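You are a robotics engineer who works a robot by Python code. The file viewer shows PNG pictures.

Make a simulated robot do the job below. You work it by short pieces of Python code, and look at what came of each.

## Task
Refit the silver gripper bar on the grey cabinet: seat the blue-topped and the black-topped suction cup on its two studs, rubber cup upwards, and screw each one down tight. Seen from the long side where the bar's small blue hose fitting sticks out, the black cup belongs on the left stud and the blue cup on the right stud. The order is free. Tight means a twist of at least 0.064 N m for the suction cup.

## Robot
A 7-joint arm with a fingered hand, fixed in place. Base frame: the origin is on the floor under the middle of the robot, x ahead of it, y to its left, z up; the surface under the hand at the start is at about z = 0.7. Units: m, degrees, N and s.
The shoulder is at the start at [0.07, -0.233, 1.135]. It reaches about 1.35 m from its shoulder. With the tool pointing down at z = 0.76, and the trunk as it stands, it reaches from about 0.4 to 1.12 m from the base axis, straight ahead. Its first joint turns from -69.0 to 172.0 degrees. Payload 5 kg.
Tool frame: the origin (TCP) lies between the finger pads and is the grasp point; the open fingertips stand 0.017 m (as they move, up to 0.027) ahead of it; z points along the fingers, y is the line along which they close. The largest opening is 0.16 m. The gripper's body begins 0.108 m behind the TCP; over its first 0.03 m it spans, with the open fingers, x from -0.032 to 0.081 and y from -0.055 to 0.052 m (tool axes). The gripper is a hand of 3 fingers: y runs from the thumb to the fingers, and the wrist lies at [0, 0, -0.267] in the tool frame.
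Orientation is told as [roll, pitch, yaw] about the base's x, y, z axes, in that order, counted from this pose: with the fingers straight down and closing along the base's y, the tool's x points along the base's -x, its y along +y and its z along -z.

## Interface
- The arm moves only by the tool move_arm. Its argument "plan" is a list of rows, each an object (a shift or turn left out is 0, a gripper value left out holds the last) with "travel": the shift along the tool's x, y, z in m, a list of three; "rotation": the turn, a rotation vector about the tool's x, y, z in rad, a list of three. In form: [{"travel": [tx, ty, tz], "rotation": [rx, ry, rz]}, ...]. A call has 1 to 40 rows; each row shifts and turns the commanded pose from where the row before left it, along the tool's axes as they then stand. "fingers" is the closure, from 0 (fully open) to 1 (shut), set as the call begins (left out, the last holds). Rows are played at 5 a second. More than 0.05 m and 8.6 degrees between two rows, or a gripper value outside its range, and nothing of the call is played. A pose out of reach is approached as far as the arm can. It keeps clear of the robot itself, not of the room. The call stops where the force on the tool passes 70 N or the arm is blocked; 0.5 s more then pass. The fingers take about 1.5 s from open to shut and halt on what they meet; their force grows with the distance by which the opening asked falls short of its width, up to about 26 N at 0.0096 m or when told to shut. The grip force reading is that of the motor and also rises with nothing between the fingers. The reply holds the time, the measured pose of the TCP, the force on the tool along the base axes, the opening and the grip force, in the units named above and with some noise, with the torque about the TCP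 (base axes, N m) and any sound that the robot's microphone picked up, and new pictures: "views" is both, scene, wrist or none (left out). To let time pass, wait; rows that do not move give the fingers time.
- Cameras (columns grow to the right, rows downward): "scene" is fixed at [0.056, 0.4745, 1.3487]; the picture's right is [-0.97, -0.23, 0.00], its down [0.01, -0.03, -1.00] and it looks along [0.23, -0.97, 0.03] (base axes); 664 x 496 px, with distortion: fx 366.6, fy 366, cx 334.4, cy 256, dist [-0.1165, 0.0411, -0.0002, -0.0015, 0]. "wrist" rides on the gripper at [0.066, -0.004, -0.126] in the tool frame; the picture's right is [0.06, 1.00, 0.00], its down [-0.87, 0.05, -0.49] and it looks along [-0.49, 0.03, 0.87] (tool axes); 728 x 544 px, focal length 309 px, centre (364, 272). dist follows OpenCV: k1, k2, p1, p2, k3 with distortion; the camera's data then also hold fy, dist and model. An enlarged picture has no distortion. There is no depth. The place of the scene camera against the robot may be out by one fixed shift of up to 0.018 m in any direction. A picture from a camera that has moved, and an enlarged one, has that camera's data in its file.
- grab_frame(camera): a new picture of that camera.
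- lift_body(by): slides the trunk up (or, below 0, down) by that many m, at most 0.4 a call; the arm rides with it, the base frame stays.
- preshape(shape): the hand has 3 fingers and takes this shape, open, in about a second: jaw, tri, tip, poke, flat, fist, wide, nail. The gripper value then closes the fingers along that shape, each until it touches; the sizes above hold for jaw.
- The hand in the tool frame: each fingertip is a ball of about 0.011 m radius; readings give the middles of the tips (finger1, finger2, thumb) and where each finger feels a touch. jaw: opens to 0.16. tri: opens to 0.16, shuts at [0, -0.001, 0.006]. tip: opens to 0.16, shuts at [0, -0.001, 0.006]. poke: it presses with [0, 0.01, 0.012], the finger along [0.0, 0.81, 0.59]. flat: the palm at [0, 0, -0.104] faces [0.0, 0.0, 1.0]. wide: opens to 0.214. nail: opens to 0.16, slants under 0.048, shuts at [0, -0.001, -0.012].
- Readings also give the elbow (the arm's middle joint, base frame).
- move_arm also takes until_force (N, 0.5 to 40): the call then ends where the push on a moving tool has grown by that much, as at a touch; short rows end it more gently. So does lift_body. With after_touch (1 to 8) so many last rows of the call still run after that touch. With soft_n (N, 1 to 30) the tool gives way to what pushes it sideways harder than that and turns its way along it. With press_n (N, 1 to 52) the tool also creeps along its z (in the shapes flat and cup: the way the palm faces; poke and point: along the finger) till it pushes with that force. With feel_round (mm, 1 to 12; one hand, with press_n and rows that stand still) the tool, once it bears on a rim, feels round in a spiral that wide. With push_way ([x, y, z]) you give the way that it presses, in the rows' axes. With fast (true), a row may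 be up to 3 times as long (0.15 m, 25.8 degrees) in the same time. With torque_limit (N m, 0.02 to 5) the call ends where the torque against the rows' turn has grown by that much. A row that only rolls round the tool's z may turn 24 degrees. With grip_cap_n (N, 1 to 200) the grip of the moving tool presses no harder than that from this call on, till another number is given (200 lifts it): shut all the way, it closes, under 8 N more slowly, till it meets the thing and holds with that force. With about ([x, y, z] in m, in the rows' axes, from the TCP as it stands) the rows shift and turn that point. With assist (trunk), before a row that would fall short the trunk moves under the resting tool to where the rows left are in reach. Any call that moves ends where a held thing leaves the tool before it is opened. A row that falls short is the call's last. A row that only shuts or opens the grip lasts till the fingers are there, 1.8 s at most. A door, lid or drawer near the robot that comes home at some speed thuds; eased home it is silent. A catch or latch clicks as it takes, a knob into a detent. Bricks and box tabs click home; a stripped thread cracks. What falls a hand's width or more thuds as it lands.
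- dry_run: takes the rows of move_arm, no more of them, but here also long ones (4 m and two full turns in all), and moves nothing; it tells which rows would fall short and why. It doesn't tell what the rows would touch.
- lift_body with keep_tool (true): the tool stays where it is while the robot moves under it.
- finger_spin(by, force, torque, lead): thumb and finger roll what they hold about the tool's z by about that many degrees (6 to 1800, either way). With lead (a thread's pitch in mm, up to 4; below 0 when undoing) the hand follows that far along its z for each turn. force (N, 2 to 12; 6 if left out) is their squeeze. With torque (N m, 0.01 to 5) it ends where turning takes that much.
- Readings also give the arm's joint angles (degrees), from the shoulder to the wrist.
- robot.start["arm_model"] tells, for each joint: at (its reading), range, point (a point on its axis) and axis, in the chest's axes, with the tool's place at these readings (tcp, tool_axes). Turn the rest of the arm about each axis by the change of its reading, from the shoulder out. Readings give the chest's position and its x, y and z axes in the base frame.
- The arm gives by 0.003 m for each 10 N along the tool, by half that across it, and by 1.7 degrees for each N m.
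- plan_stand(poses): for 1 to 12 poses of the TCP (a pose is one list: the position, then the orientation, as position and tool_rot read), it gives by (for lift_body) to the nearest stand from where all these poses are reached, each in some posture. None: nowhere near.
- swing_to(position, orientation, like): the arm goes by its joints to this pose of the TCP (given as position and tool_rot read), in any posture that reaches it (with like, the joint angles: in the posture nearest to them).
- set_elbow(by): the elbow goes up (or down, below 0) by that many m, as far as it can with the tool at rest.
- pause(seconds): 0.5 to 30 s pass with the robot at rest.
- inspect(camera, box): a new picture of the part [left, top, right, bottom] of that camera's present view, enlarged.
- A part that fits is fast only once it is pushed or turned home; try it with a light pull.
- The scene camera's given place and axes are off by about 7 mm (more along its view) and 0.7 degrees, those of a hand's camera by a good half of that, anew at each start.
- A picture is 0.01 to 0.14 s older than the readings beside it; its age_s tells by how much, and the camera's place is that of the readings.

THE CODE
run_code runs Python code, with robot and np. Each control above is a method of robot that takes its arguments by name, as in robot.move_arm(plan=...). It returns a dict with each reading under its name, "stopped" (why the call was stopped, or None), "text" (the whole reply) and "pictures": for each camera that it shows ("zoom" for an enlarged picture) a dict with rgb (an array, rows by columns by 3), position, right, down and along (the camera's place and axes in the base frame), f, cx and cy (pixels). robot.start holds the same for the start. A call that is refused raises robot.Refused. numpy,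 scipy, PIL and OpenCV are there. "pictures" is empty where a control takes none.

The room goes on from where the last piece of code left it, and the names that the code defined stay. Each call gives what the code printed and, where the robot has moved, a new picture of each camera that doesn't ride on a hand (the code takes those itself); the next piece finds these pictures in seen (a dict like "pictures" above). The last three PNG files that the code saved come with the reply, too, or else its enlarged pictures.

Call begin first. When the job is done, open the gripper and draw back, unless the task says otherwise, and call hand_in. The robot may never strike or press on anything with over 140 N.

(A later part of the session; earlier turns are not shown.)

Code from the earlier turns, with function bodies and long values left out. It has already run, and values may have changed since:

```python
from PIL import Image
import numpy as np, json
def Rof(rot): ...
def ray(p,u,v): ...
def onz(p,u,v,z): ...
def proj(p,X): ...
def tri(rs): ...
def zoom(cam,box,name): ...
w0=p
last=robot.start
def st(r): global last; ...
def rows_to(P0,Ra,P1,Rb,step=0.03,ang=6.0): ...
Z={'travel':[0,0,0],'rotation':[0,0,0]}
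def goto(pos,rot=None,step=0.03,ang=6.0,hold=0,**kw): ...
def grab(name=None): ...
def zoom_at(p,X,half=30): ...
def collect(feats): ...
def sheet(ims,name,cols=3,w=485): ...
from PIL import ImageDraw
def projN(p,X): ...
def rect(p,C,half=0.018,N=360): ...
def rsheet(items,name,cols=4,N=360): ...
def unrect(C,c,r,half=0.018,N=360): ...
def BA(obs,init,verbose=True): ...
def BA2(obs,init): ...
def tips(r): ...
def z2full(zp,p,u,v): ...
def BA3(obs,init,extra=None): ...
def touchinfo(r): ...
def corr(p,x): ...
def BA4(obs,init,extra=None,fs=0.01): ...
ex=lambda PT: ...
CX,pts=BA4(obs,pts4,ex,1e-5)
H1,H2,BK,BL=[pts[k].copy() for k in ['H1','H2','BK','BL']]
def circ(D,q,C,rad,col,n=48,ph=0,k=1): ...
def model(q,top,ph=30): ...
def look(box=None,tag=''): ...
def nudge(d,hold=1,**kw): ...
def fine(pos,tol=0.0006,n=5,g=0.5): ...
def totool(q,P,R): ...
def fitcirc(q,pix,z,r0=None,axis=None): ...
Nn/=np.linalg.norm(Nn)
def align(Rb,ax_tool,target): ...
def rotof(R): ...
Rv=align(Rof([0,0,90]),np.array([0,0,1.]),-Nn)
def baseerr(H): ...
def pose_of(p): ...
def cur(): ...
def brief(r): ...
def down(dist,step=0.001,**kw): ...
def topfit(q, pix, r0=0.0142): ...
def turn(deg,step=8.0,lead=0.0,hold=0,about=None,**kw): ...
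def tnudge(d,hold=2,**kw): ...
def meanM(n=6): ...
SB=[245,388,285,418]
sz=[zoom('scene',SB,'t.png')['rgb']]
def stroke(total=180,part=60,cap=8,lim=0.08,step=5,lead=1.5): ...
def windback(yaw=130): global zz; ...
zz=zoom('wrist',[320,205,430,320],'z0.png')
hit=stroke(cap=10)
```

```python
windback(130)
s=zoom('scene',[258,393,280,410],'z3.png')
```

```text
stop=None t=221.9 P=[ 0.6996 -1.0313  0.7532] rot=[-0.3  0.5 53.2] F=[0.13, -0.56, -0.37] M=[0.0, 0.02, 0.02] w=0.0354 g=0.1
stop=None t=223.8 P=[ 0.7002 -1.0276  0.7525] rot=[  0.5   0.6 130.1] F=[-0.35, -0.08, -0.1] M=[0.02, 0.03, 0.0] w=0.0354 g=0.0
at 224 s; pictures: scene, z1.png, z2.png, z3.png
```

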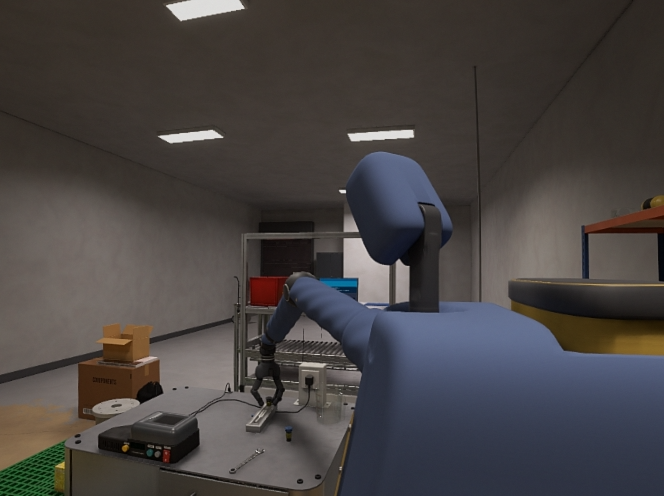

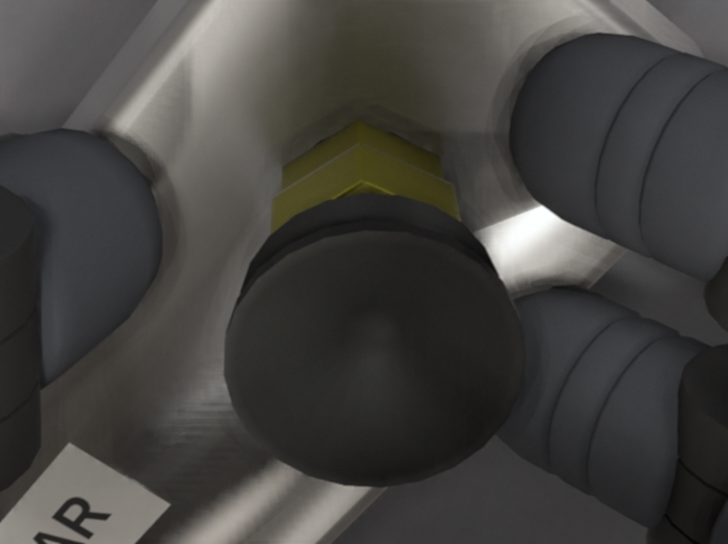

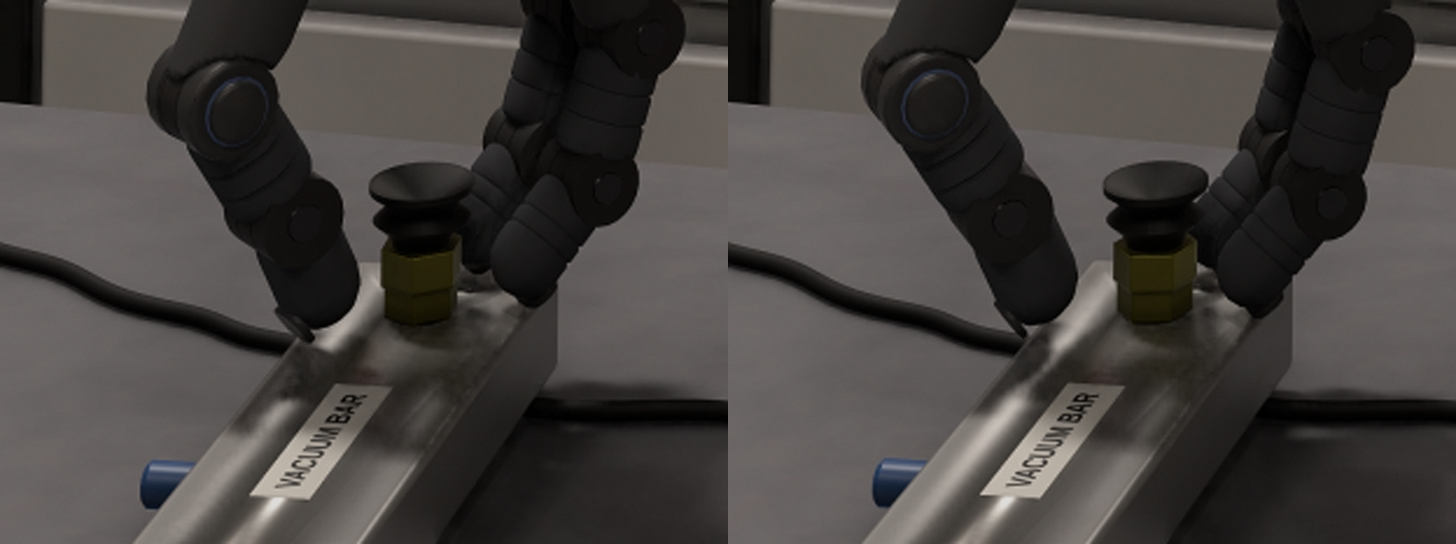

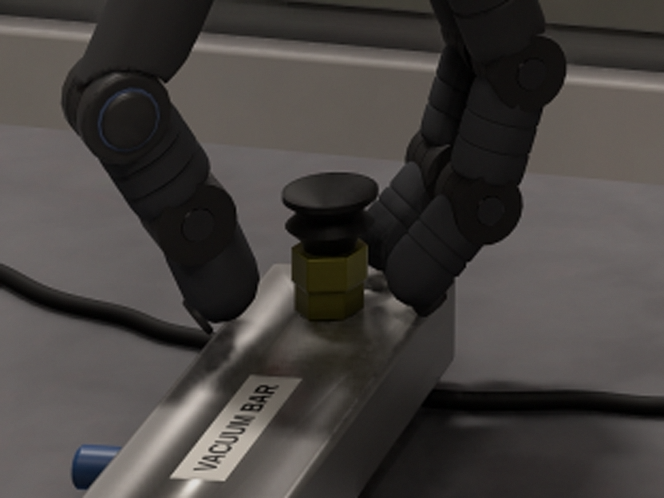

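```python
print(topfit(zz,[(224,355),(524,352),(373,486),(375,230),(267,447),(482,446)]))
tnudge([-0.0003,0.0004,0.0])
m0,_=meanM(12)
r=st(robot.move_arm(plan=[Z]*6,fingers=1.0,grip_cap_n=16));brief(r);print(r.get('touch'))
meanM(6)
for k in range(10):
    r=turn(3,step=1.5,hold=1)
    m,F=meanM(6)
    if m-m0>0.09: break
a,b=look()
```

```text
(array([-0.0011,  0.0043, -0.016 ]), 0.00013)
stop=None t=224.5 P=[ 0.6992 -1.0274  0.7512] rot=[  0.5   0.6 130. ] F=[0.04, -0.17, -0.01] M=[-0.01, -0.05, 0.0] w=0.0354 g=0.0
  meanM [-0.002 -0.01   0.004] sd [0.017 0.025 0.024] F [ 0.05 -0.12  0.05] about axis 0.004
stop=None t=232.8 P=[ 0.6991 -1.0273  0.7508] rot=[  0.6   0.6 129.9] F=[0.0, 0.1, 0.04] M=[0.01, 0.04, -0.01] w=0.0098 g=11.1
[[0.0101, 0.0081, 0.0059], [-0.008, 0.0107, 0.0053], [-0.002, -0.0074, 0.0034]]
  meanM [-0.002  0.022 -0.02 ] sd [0.016 0.015 0.015] F [-0.22  0.33 -0.05] about axis -0.018
stop=None t=236.9 P=[ 0.7006 -1.0272  0.7518] rot=[  0.3   0.6 127.1] F=[-1.3, 1.7, 0.3] M=[-0.01, 0.04, -0.04] w=0.0091 g=11.4
  meanM [-0.003  0.04  -0.007] sd [0.015 0.024 0.023] F [-1.52  0.61  0.02] about axis -0.002
stop=None t=241.0 P=[ 0.7003 -1.0274  0.7531] rot=[  0.7   0.8 124.3] F=[-1.4, 1.7, 0.2] M=[0.04, 0.02, -0.01] w=0.0088 g=11.3
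  meanM [-0.02   0.028 -0.028] sd [0.013 0.029 0.009] F [-0.53  2.43  0.04] about axis -0.019
stop=None t=245.0 P=[ 0.7001 -1.0282  0.752 ] rot=[  0.3   0.8 120.9] F=[-0.1, 0.3, -0.1] M=[-0.02, 0.04, 0.01] w=0.0077 g=10.8
  meanM [-0.037  0.015  0.015] sd [0.016 0.018 0.014] F [0.31 0.1  0.12] about axis 0.015
stop=None t=249.1 P=[ 0.6988 -1.0285  0.7522] rot=[  0.7   0.6 118.4] F=[0.2, 1.5, -0.4] M=[-0.02, 0.07, 0.05] w=0.0079 g=11.5
  meanM [-0.025  0.047  0.033] sd [0.021 0.017 0.027] F [0.04 0.79 0.05] about axis 0.036
stop=None t=253.3 P=[ 0.6995 -1.0282  0.7523] rot=[  0.3   0.6 115.2] F=[1.0, 0.4, -0.1] M=[-0.04, 0.04, 0.07] w=0.0076 g=15.9
  meanM [-0.068  0.073  0.098] sd [0.013 0.02  0.025] F [ 1.32  0.03 -0.1 ] about axis 0.097
at 256 s; pictures: scene, look.png
```

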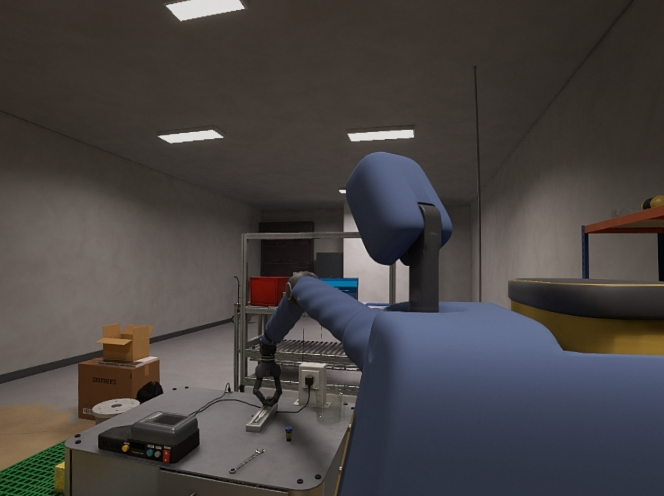

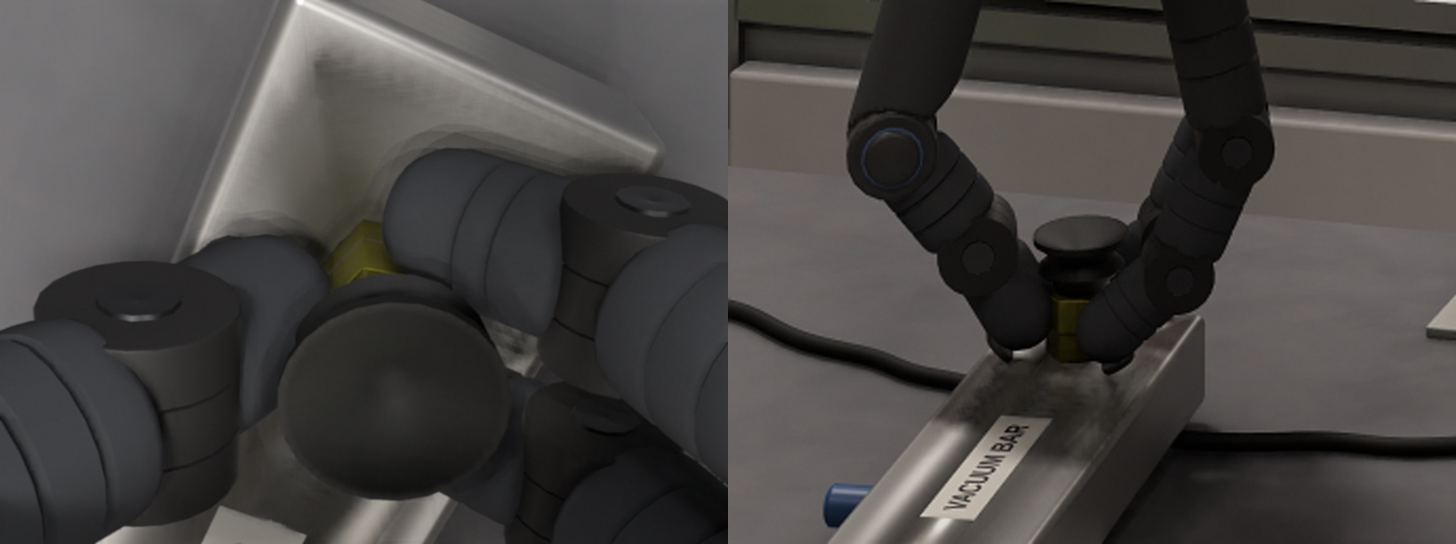

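```python
m,F=meanM(16);print(last.get('touch'),last['fingertips'],last['grasp_force'])
if m<0.10:
    r=turn(1.0,step=0.5,hold=1)
    m,F=meanM(16);print(last.get('touch'),last['grasp_force'])
print(last['text'])
a,b=look()
```

```text
meanM [-0.066  0.073  0.078] sd [0.017 0.018 0.023] F [ 1.36 -0.07  0.02] about axis 0.076
[[0.0089, 0.0078, 0.0062], [-0.0089, 0.0096, 0.006], [-0.0002, -0.0066, -0.0004]] [[0.0146, 0.0135, 0.0051], [-0.0148, 0.0125, 0.0057], [0.0003, -0.014, 0.0035]] 15.5
stop=None t=265.2 P=[ 0.6995 -1.0279  0.7508] rot=[  0.3   0.6 114.3] F=[0.5, 1.5, -0.1] M=[-0.08, 0.09, 0.13] w=0.0077 g=15.3
  meanM [-0.074  0.085  0.082] sd [0.024 0.017 0.015] F [ 0.32  2.28 -0.03] about axis 0.09
[[0.0085, 0.0082, 0.0061], [-0.0077, 0.0092, 0.0058], [-0.0004, -0.007, -0.001]] 15.5
time_s: 273.4
position: [0.6984, -1.0292, 0.7513]
tool_rot: [0.2, 0.8, 114.2]
wrist_force: [0.0, 2.9, 0.1]
mean force: [0.11, 2.25, 0.5]
moment: [-0.05, 0.07, 0.06]
gripper_width: 0.0077
grasp_force: 15.5
shape: tip
fingertips: [[0.0146, 0.0135, 0.0051], [-0.0148, 0.0125, 0.0057], [0.0003, -0.014, 0.0035]]
touch: [[0.0085, 0.0082, 0.0061], [-0.0077, 0.0092, 0.0058], [-0.0004, -0.007, -0.001]]
joint angles: [-63.6, 132.6, -23.6, 50.4, 5.2, 56.0, -71.4]
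elbow: [0.4184, -0.6561, 1.2762]
trunk travel left (down, up): [-0.534, 0.406]
chest position: [0.0038, -0.0078, 1.1445]
chest axes: [[1.0, 0.0, -0.0043], [0.0, 1.0, 0.0069], [0.0043, -0.0069, 1.0]]
at 273 s; pictures: scene, look.png
```

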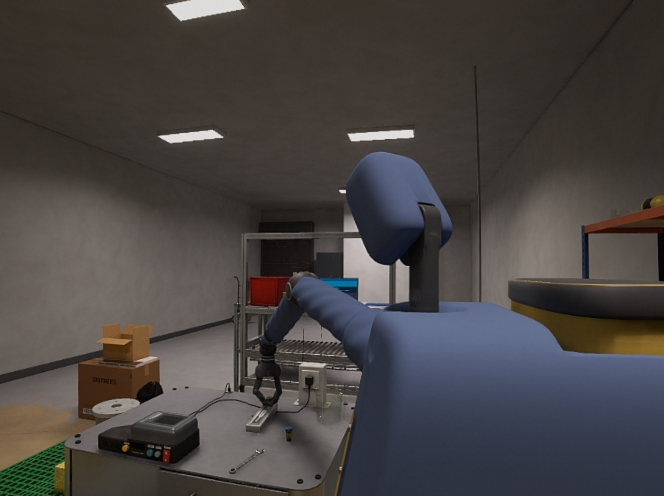

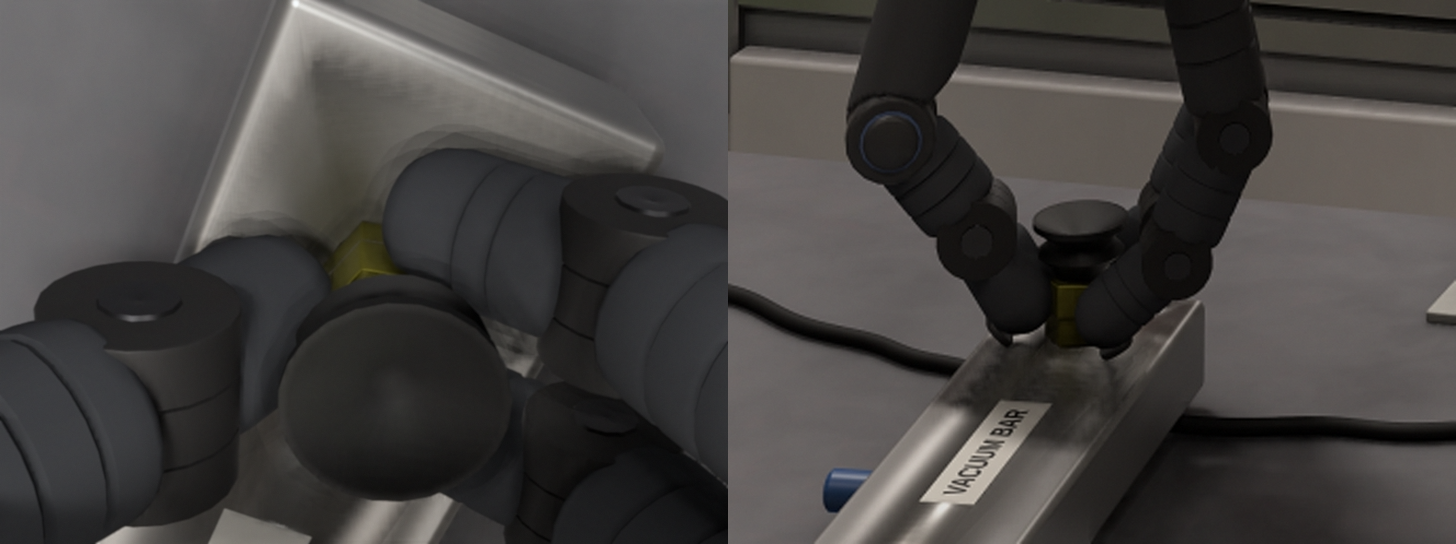

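```python
for k in range(4):
    r=turn(1.5,step=0.5,hold=1)
    m,F=meanM(12);print(last.get('touch'),last['grasp_force'])
    if m>0.108: break
a,b=look(tag='0')
r=st(robot.move_arm(plan=[Z]*4,fingers=0.72));brief(r)
windback(130)
```

```text
stop=None t=274.4 P=[ 0.6995 -1.0285  0.7515] rot=[  0.3   0.6 112.6] F=[-0.1, 2.5, 0.4] M=[-0.04, 0.11, 0.09] w=0.0077 g=15.9
  meanM [-0.097  0.086  0.11 ] sd [0.016 0.022 0.015] F [0.87 0.38 0.03] about axis 0.111
[[0.0093, 0.0086, 0.0067], [-0.0078, 0.0093, 0.0054], [-0.0004, -0.0071, -0.001]] 16.6
stop=None t=282.4 P=[ 0.6997 -1.0277  0.7519] rot=[1.000e-01 5.000e-01 1.124e+02] F=[0.35, 0.16, -0.81] M=[-0.01, -0.01, 0.0] w=0.0462 g=0.2
stop=None t=283.8 P=[ 0.6997 -1.0277  0.7519] rot=[1.000e-01 5.000e-01 1.124e+02] F=[-0.12, -0.09, -0.05] M=[-0.02, 0.02, -0.06] w=0.0357 g=0.1
stop=None t=284.9 P=[ 0.699  -1.0289  0.7517] rot=[  0.4   0.4 130.1] F=[0.33, 0.09, 0.1] M=[-0.03, 0.01, 0.01] w=0.0356 g=0.1
at 285 s; pictures: scene, look0.png, z1.png, z2.png
```

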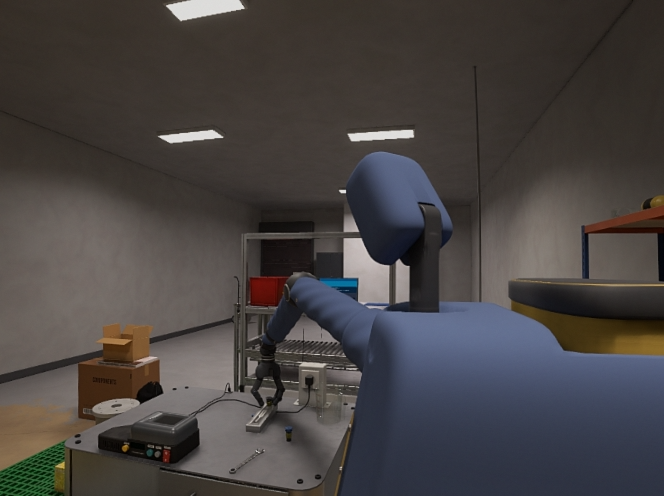

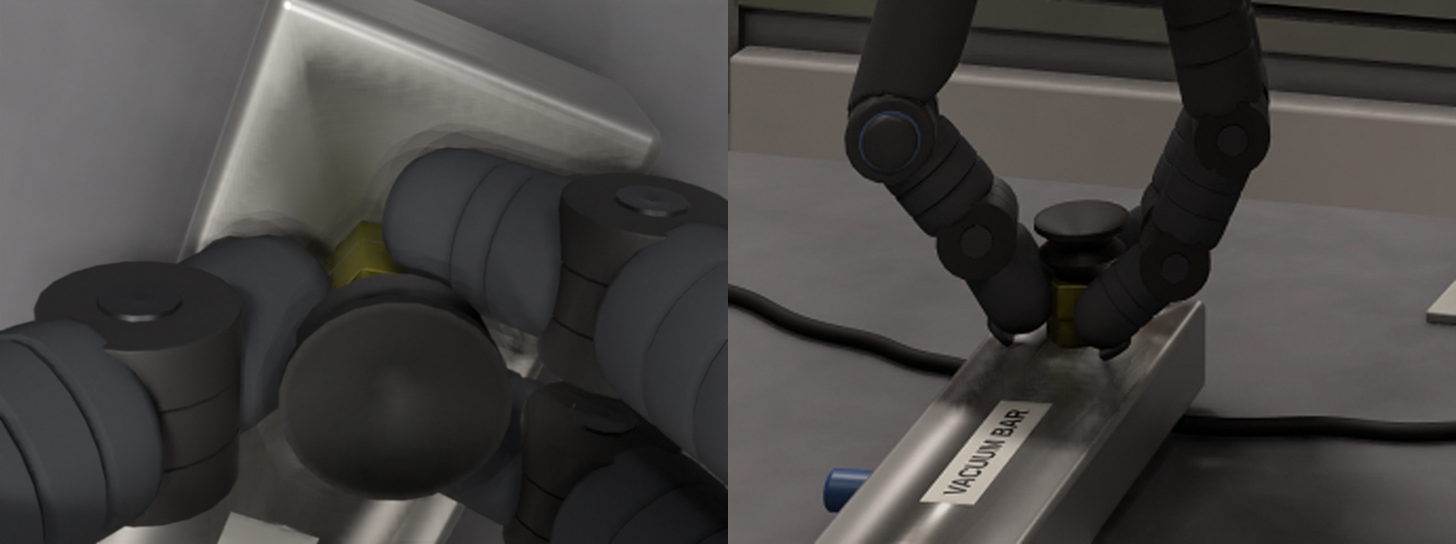

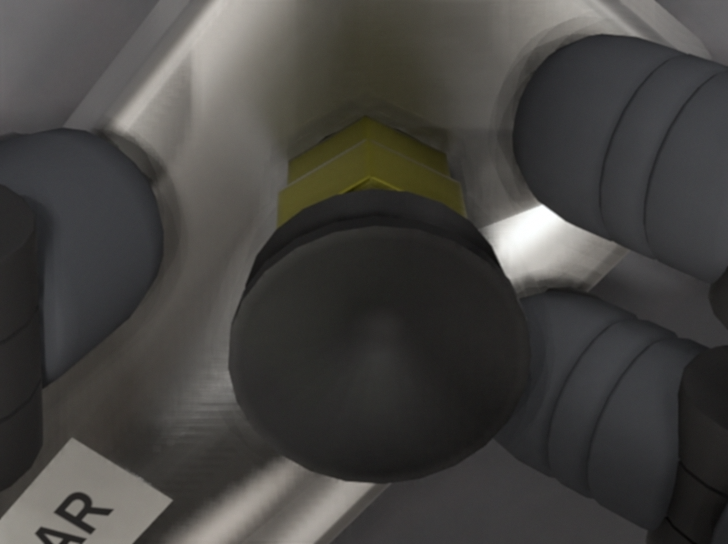

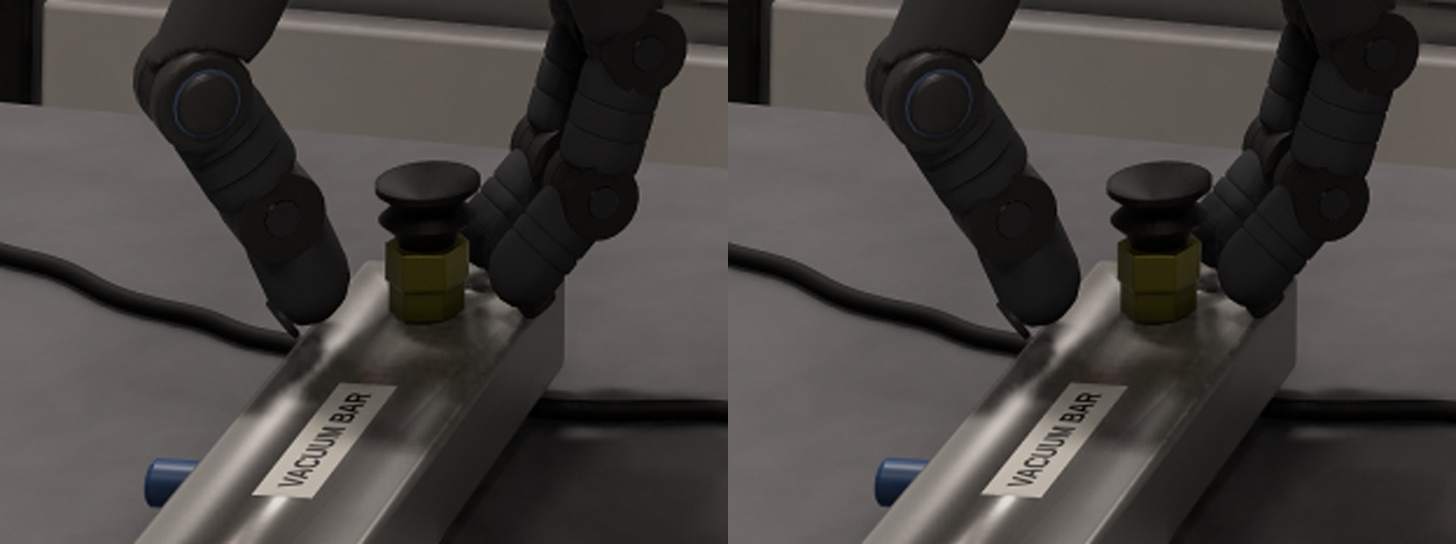

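```python
print('beaker',onz(corr(w0,CX),100,97,0.70))
r=st(robot.move_arm(plan=[Z]*3,fingers=0.72));brief(r)
P,R=cur()
goto(P+[0,0,0.085],R,step=0.012)
goto([0.60,-0.85,0.84],Rv,step=0.025)
goto([BL[0]+0.003,BL[1],0.82],Rv,step=0.025)
goto([BL[0]+0.003,BL[1],0.785],Rv,step=0.012,hold=3)
p=grab('w.png')
zz=zoom('wrist',[320,170,430,285],'z1.png')
```

```text
beaker [ 0.41696983 -1.01328756  0.7       ]
stop=None t=286.0 P=[ 0.6989 -1.0288  0.7516] rot=[  0.4   0.4 130.1] F=[0.29, -0.11, 0.02] M=[0.01, -0.01, -0.01] w=0.0443 g=0.0
stop=None t=288.1 P=[ 0.6993 -1.027   0.837 ] rot=[  0.4   0.4 130.1] F=[0.0, -0.4, -0.1] M=[-0.03, 0.03, -0.02] w=0.0443 g=0.0
stop=None t=290.7 P=[ 0.5995 -0.8504  0.8399] rot=[-0.6  0.7 90.3] F=[-0.3, 0.3, 0.4] M=[-0.01, 0.01, -0.01] w=0.0444 g=0.1
stop=None t=292.1 P=[ 0.5247 -0.8     0.82  ] rot=[ 0.   0.6 89.7] F=[0.3, -0.1, -0.6] M=[0.01, 0.01, 0.01] w=0.0444 g=0.1
stop=None t=294.0 P=[ 0.5224 -0.7998  0.7836] rot=[-0.3  0.6 90.3] F=[-0.07, 0.11, -0.19] M=[0.0, -0.01, 0.02] w=0.0444 g=0.0
at 294 s; pictures: scene, w.png, z1.png
```

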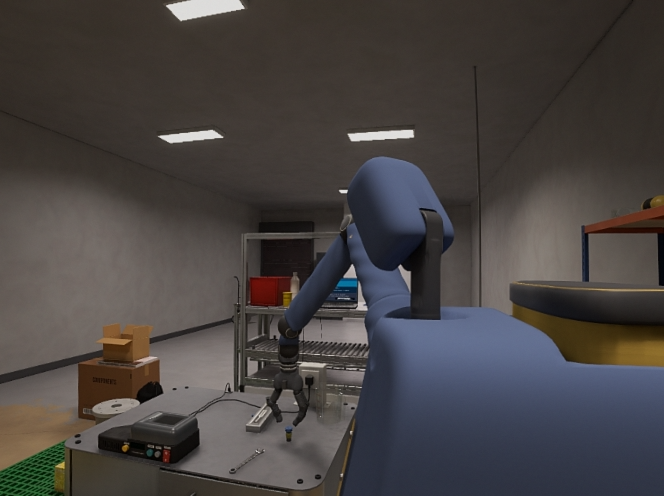

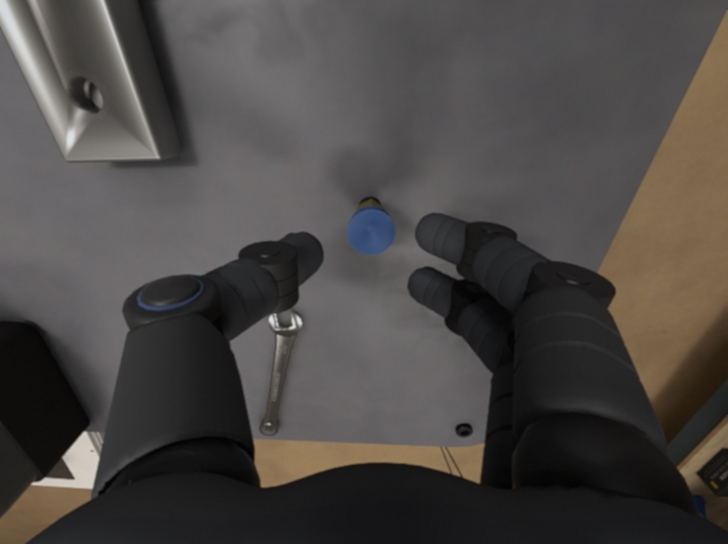

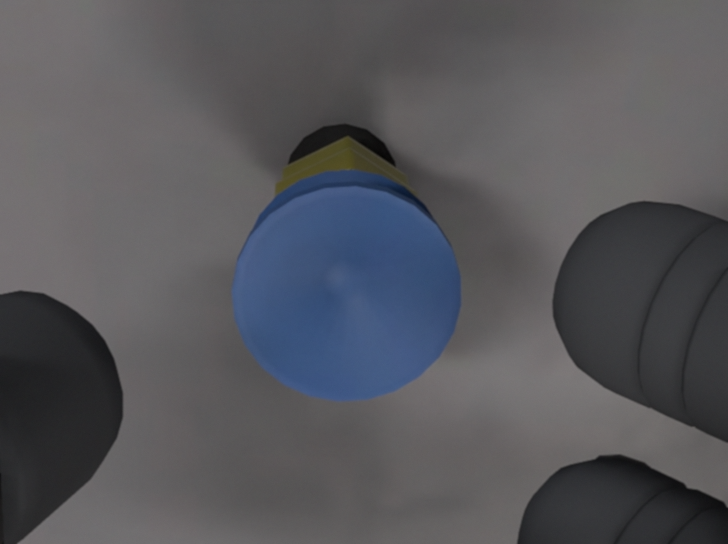

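```python
c,e=topfit(zz,[(232,294),(461,291),(346,400),(347,186),(265,368),(428,368),(265,218),(429,218)]);print(c,e)
P,R=pose_of(zz);print(P+R@c)
q=corr(zz,CX)
c2=fitcirc(q,[(232,294),(461,291),(346,400),(347,186),(265,368),(428,368),(265,218),(429,218)],0.7468);print(c2)
BLt=np.array([c2[0][0],c2[0][1],0.7468])
WANT=np.array([-0.0008,0.0038,-0.0172])
Gb=BLt-Rv@WANT;print(Gb)
goto(Gb+[0,0,0.025],Rv,step=0.01,hold=2)
goto(Gb,Rv,step=0.005,hold=2,until_force=3)
zz=zoom('wrist',[320,205,430,320],'z1.png')
a,b=look()
```

```text
[ 0.0566 -0.0038 -0.1345] 0.0
[ 0.52580665 -0.85497759  0.91874581]
(array([ 0.52001455, -0.80104066,  0.01436774]), np.float64(6.516313705585107e-05))
[ 0.5238833  -0.80201253  0.7296242 ]
stop=None t=295.2 P=[ 0.5246 -0.8007  0.754 ] rot=[-0.1  0.5 89.7] F=[-0.04, 0.19, -0.35] M=[-0.01, 0.01, -0.01] w=0.0444 g=0.1
stop=None t=296.7 P=[ 0.5227 -0.8007  0.7302] rot=[-0.1  0.9 90.3] F=[0.12, -0.16, 0.04] M=[0.02, 0.01, 0.01] w=0.0444 g=0.0
at 297 s; pictures: scene, z1.png, look.png
```

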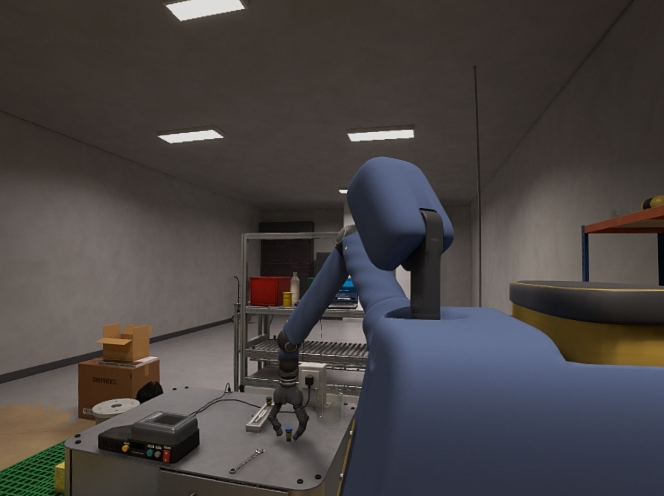

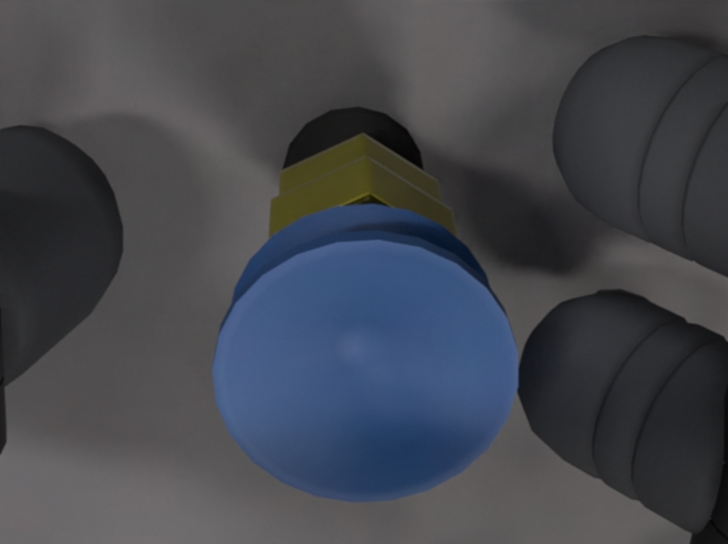

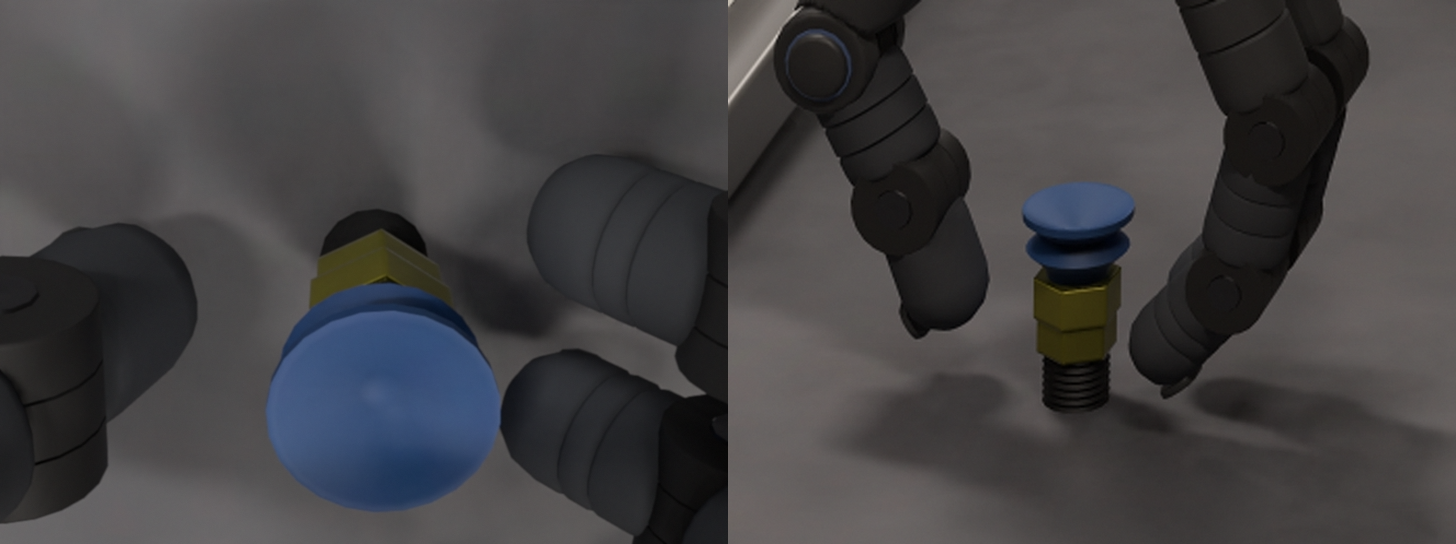

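```python
print(topfit(zz,[(213,370),(518,370),(365,502),(366,239),(257,463),(474,463)]))
r=st(robot.move_arm(plan=[Z]*4,fingers=0.82,grip_cap_n=5));brief(r)
r=st(robot.move_arm(plan=[Z]*8,fingers=1.0,grip_cap_n=5));brief(r);print(r.get('touch'))
r=st(robot.move_arm(plan=[Z]*3,fingers=1.0,grip_cap_n=9));brief(r);print(r.get('touch'))
P,R=cur()
goto(P+[0,0,0.08],R,step=0.008,hold=2);print(last.get('touch'))
a,b=look()
zz=zoom('wrist',[320,205,430,320],'z1.png')
```

```text
(array([-0.0005,  0.0033, -0.0195]), 0.00016)
stop=None t=298.3 P=[ 0.5228 -0.8007  0.73  ] rot=[-0.1  0.9 90.3] F=[0.0, 0.18, 0.11] M=[0.04, 0.03, 0.01] w=0.0301 g=0.0
stop=None t=300.7 P=[ 0.5228 -0.8007  0.7302] rot=[-0.1  0.9 90.3] F=[-0.01, -0.07, 0.22] M=[-0.01, 0.0, 0.01] w=0.0109 g=3.5
[[0.0079, 0.0089, 0.0059], [-0.0102, 0.0074, 0.0071], [-0.0007, -0.0077, 0.0055]]
stop=None t=301.4 P=[ 0.5227 -0.8007  0.7301] rot=[-0.1  0.9 90.3] F=[0.16, 0.15, 0.06] M=[0.01, 0.03, -0.01] w=0.0106 g=6.0
[[0.007, 0.0092, 0.0063], [-0.0097, 0.0088, 0.0067], [-0.0011, -0.0078, 0.0054]]
stop=None t=304.0 P=[ 0.5235 -0.8018  0.8103] rot=[-0.2  0.8 90.1] F=[-0.01, -0.09, 0.16] M=[0.0, 0.02, 0.0] w=0.0093 g=6.4
[[0.0071, 0.0111, 0.0061], [-0.0094, 0.0094, 0.0064], [0.001, -0.007, 0.0043]]
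at 304 s; pictures: scene, look.png, z1.png
```

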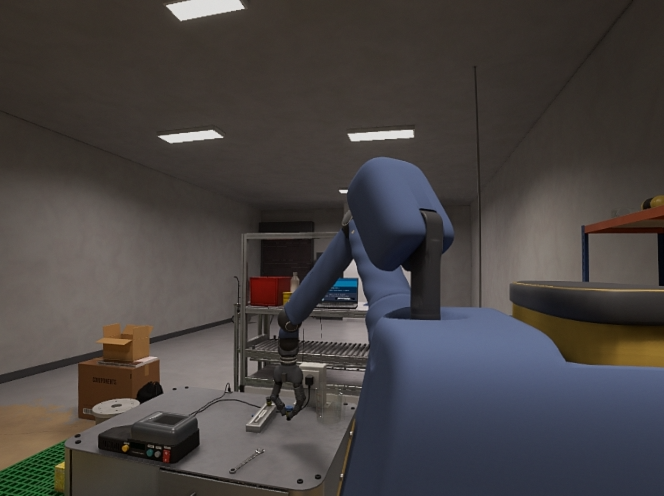

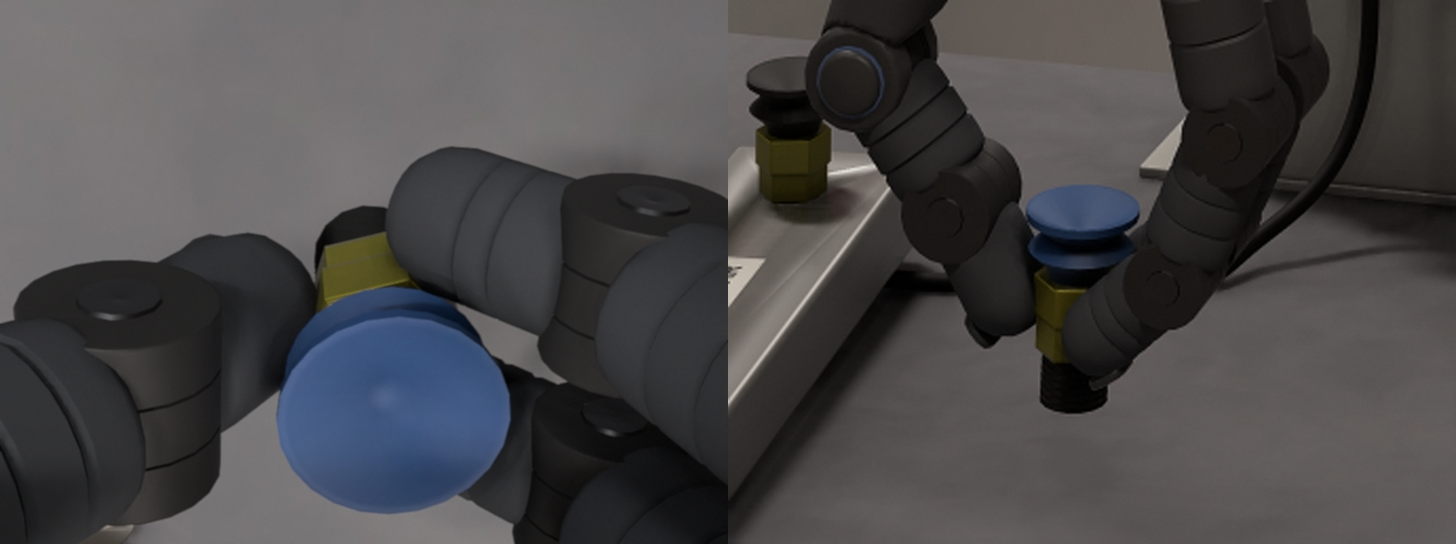

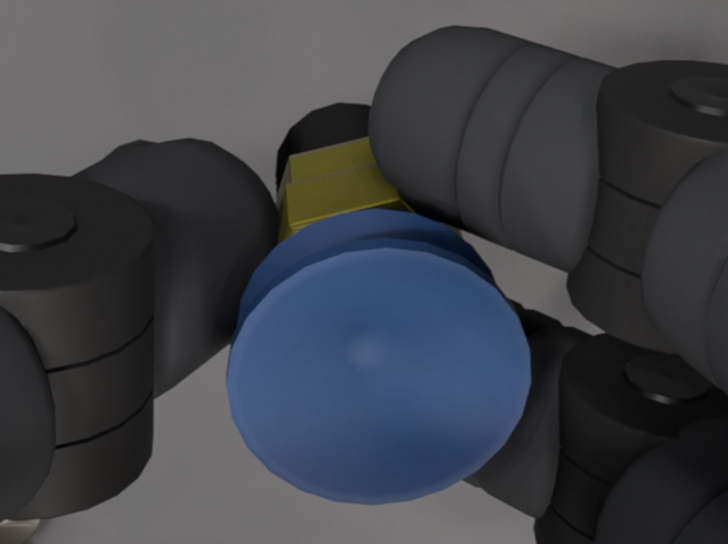

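```python
def cupfit(zz,tp,bp,zt=-0.0175):
    qt=totool(corr(zz,CX),*pose_of(zz))
    t=fitcirc(qt,tp,zt);b=fitcirc(qt,bp,zt+0.0485,0.0084);print(t,b)
    return np.array([t[0][0],t[0][1],zt]),np.array([b[0][0],b[0][1],zt+0.0485])
ctop,cbase=cupfit(zz,[(227,374),(531,372),(379,504),(379,247),(271,466),(487,466)],[(276,175),(279,147),(291,127),(315,109),(342,102),(370,106)])
Rins=align(Rof([0,0,90]),cbase-ctop,-Nn);print(rotof(Rins))
H1b=H1+[0.001,0.004,0.0013]
goto(H1b+Nn*0.05-Rins@cbase,Rins,step=0.02,hold=3);print(last.get('touch'))
d=collect({'H1':H1b})
rsheet([(0,rect(corr(d['z']['H1'],CX),H1b,N=720))],'z2.png',1,720)
a,b=look()
zz=zoom('wrist',[320,205,430,320],'z1.png')
```

```text
(array([-0.0021345 ,  0.00478826,  0.01430288]), np.float64(0.00011754757713804825)) (array([-0.00141683,  0.00229861,  0.        ]), np.float64(8.623027734696448e-05))
[ 2.7090633  -0.27385474 89.96752816]
stop=None t=306.8 P=[ 0.6858 -0.8635  0.8116] rot=[ 2.5 -0.4 89.9] F=[0.1, 0.15, -0.08] M=[0.01, 0.01, 0.02] w=0.0092 g=6.7
[[0.0075, 0.0115, 0.0065], [-0.0086, 0.0091, 0.0061], [0.0007, -0.0071, 0.0056]]
at 307 s; pictures: scene, z2.png, look.png, z1.png
```

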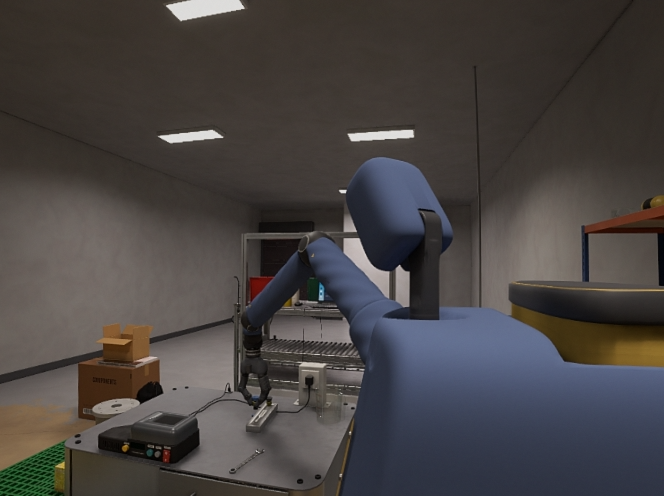

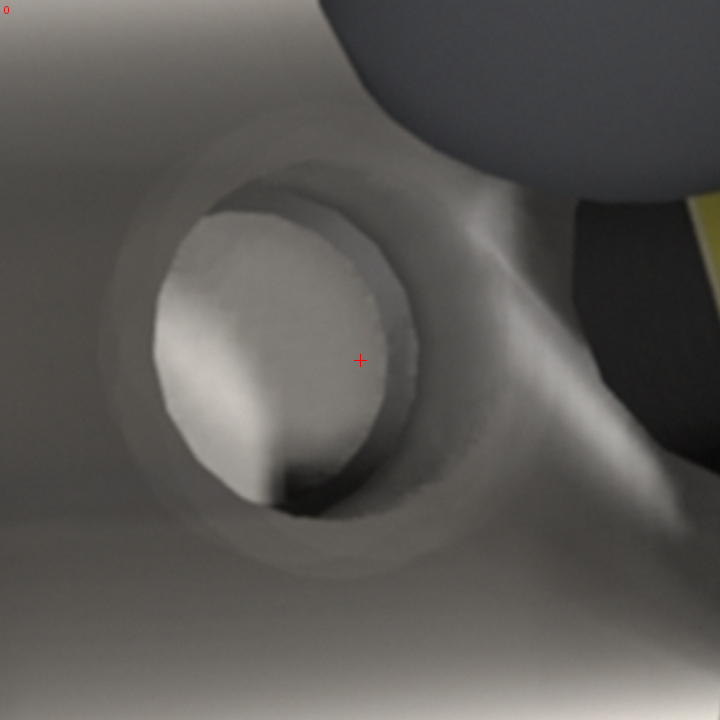

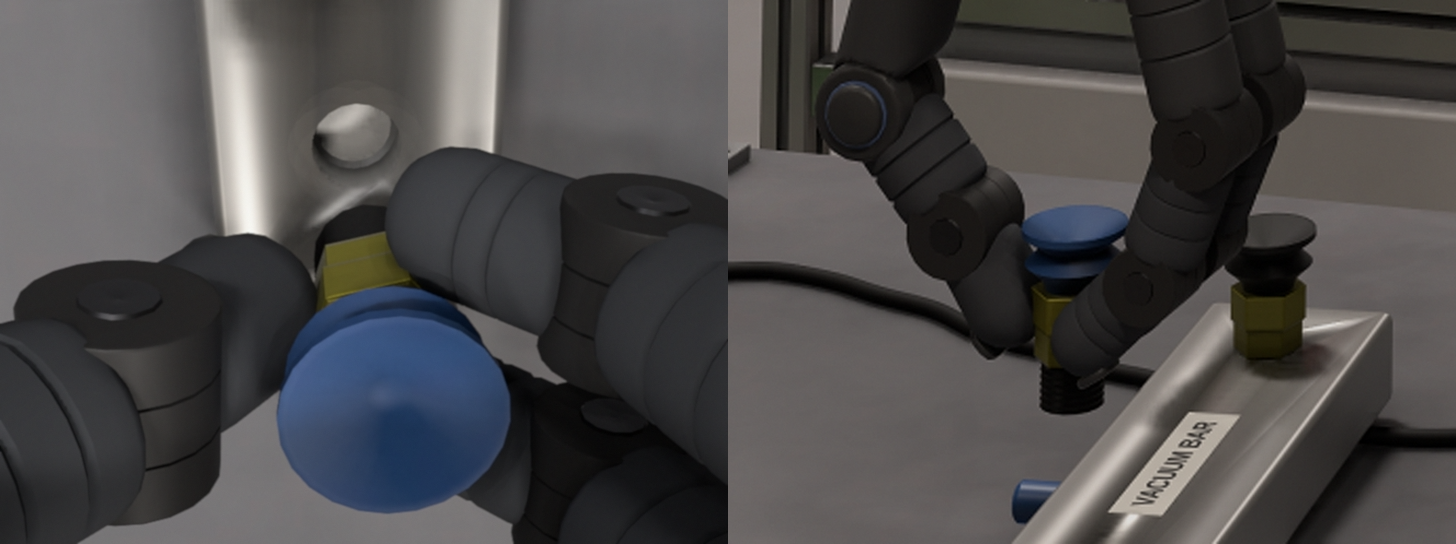

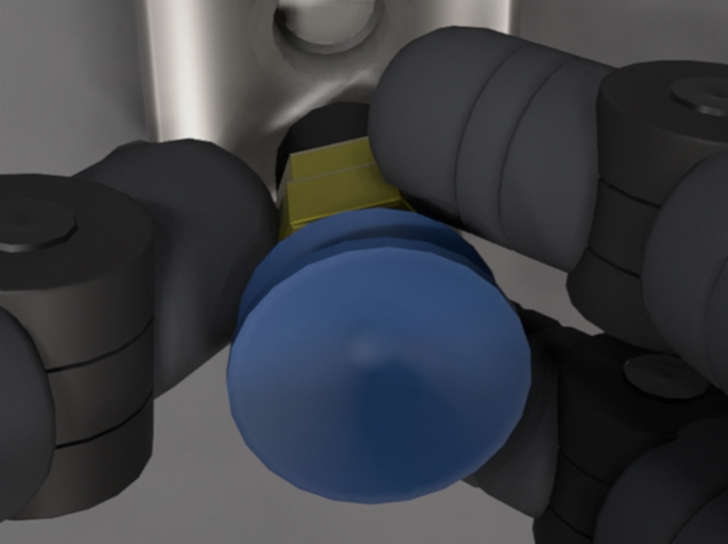

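```python
H1b=unrect(H1b,332,340,0.018,720);print(H1b)
goto(H1b+Nn*0.018-Rins@cbase,Rins,step=0.008,hold=2)
goto(H1b+Nn*0.004-Rins@cbase,Rins,step=0.004,hold=2,until_force=3)
for i in range(2):
    e=baseerr(H1b)
    if np.abs(e).max()<0.0004: break
    nudge(-0.6*e,hold=2)
baseerr(H1b)
def rimpic(H):
    zz=robot.inspect(camera='wrist',box=[335,200,400,250])['pictures']['zoom'];q=corr(zz,CX)
    im=Image.fromarray(zz['rgb']);D=ImageDraw.Draw(im)
    circ(D,q,H,0.0089,(255,0,0));P,R=pose_of(zz);circ(D,q,P+R@cbase,0.0084,(0,255,0))
    sheet([zz['rgb'],np.array(im)],'z1.png',2,728);return zz
zr=rimpic(H1b)
a,b=look()
```

```text
[ 0.6809132  -0.86221252  0.72933283]
stop=None t=308.9 P=[ 0.6845 -0.8627  0.7765] rot=[ 2.4 -0.3 89.9] F=[0.49, 0.24, -0.52] M=[-0.02, 0.01, 0.02] w=0.0091 g=6.4
stop=None t=310.2 P=[ 0.6839 -0.8628  0.7636] rot=[ 3.1 -0.4 89.9] F=[0.27, -0.38, -0.2] M=[-0.01, 0.01, -0.01] w=0.0091 g=6.1
base offset mm [-1.  1. -0.] height 3.5 tilt [ 0.3 -0.1]
stop=None t=310.9 P=[ 0.6838 -0.8628  0.7635] rot=[ 3.  -0.4 89.8] F=[0.48, 0.02, -0.31] M=[-0.01, 0.01, -0.01] w=0.0091 g=6.6
base offset mm [-1.1  1.  -0. ] height 3.4 tilt [ 0.3 -0.1]
stop=None t=311.6 P=[ 0.6856 -0.8642  0.7637] rot=[ 3.1 -0.3 89.9] F=[0.33, -0.05, -0.49] M=[0.01, -0.02, -0.03] w=0.0091 g=6.1
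base offset mm [ 0.7 -0.4  0. ] height 3.5 tilt [0.4 0. ]
at 312 s; pictures: scene, z1.png, look.png
```

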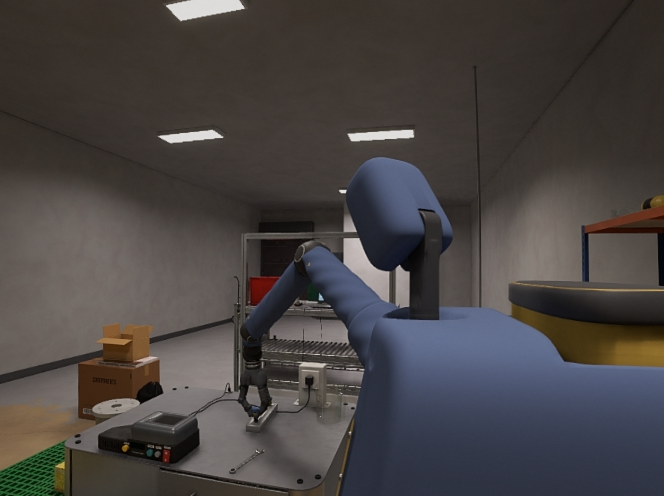

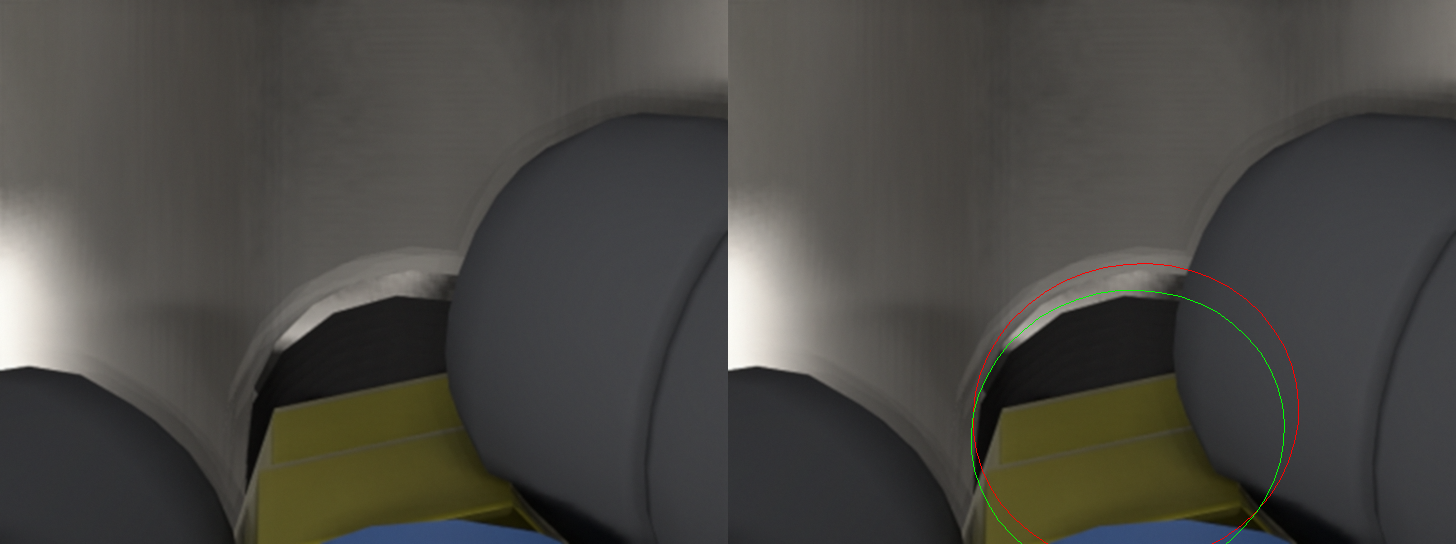

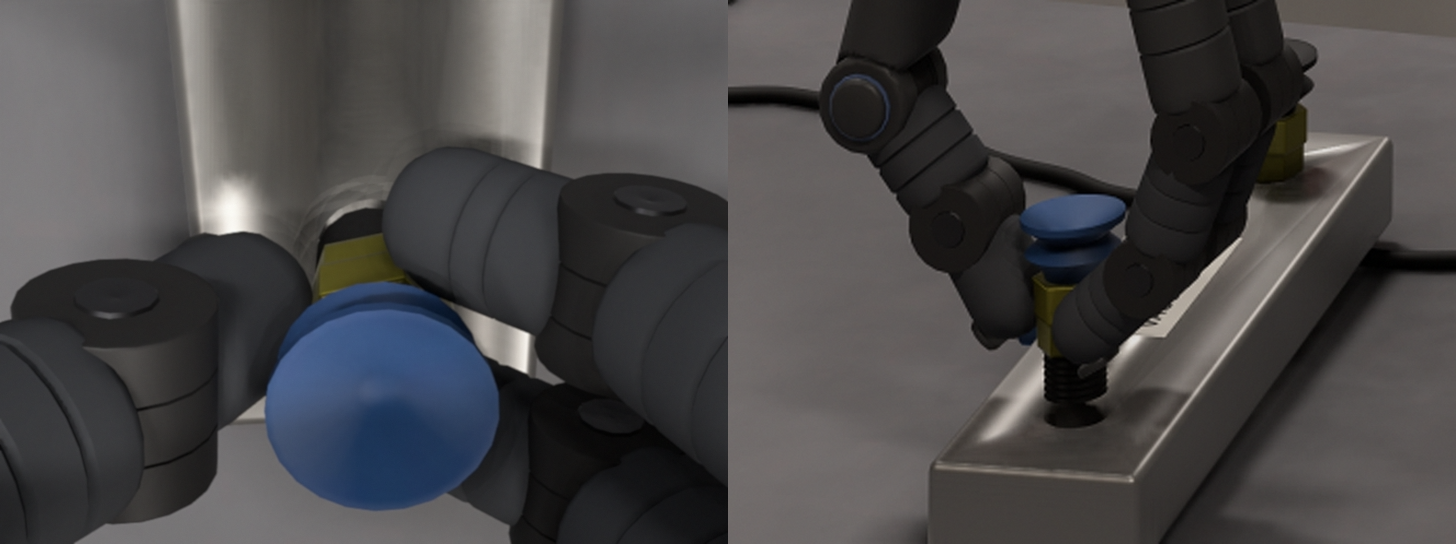

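```python
qt=totool(corr(a,CX),*pose_of(a))
t=fitcirc(qt,[(265,410),(499,407),(382,510),(382,309),(299,480),(465,480)],-0.0175)
qt=totool(corr(zr,CX),*pose_of(zr))
bb=fitcirc(qt,[(248,440),(254,398),(280,352),(335,313),(405,296),(448,300)],0.031,0.0084);print(t,bb)
ctop=np.array([t[0][0],t[0][1],-0.0175]);cbase=np.array([bb[0][0],bb[0][1],0.031])
Rins=align(Rof([0,0,90]),cbase-ctop,-Nn);print(rotof(Rins))
goto(H1b+Nn*0.003-Rins@cbase,Rins,hold=3)
baseerr(H1b)
zr=rimpic(H1b)
a,b=look()
```

```text
(array([-0.0014661 ,  0.00329547,  0.01440043]), np.float64(0.00011611203518442637)) (array([-0.00174398,  0.00255273,  0.        ]), np.float64(8.332099790681058e-05))
[ 0.64815079  0.90116504 89.99501072]
stop=None t=312.6 P=[ 0.6838 -0.8643  0.7636] rot=[ 0.8  0.9 90.2] F=[-0.2, 0.3, 0.08] M=[0.01, 0.01, -0.02] w=0.0091 g=6.6
base offset mm [-0.  -0.8  0. ] height 3.2 tilt [ 0.1 -0.1]
at 313 s; pictures: scene, z1.png, look.png
```

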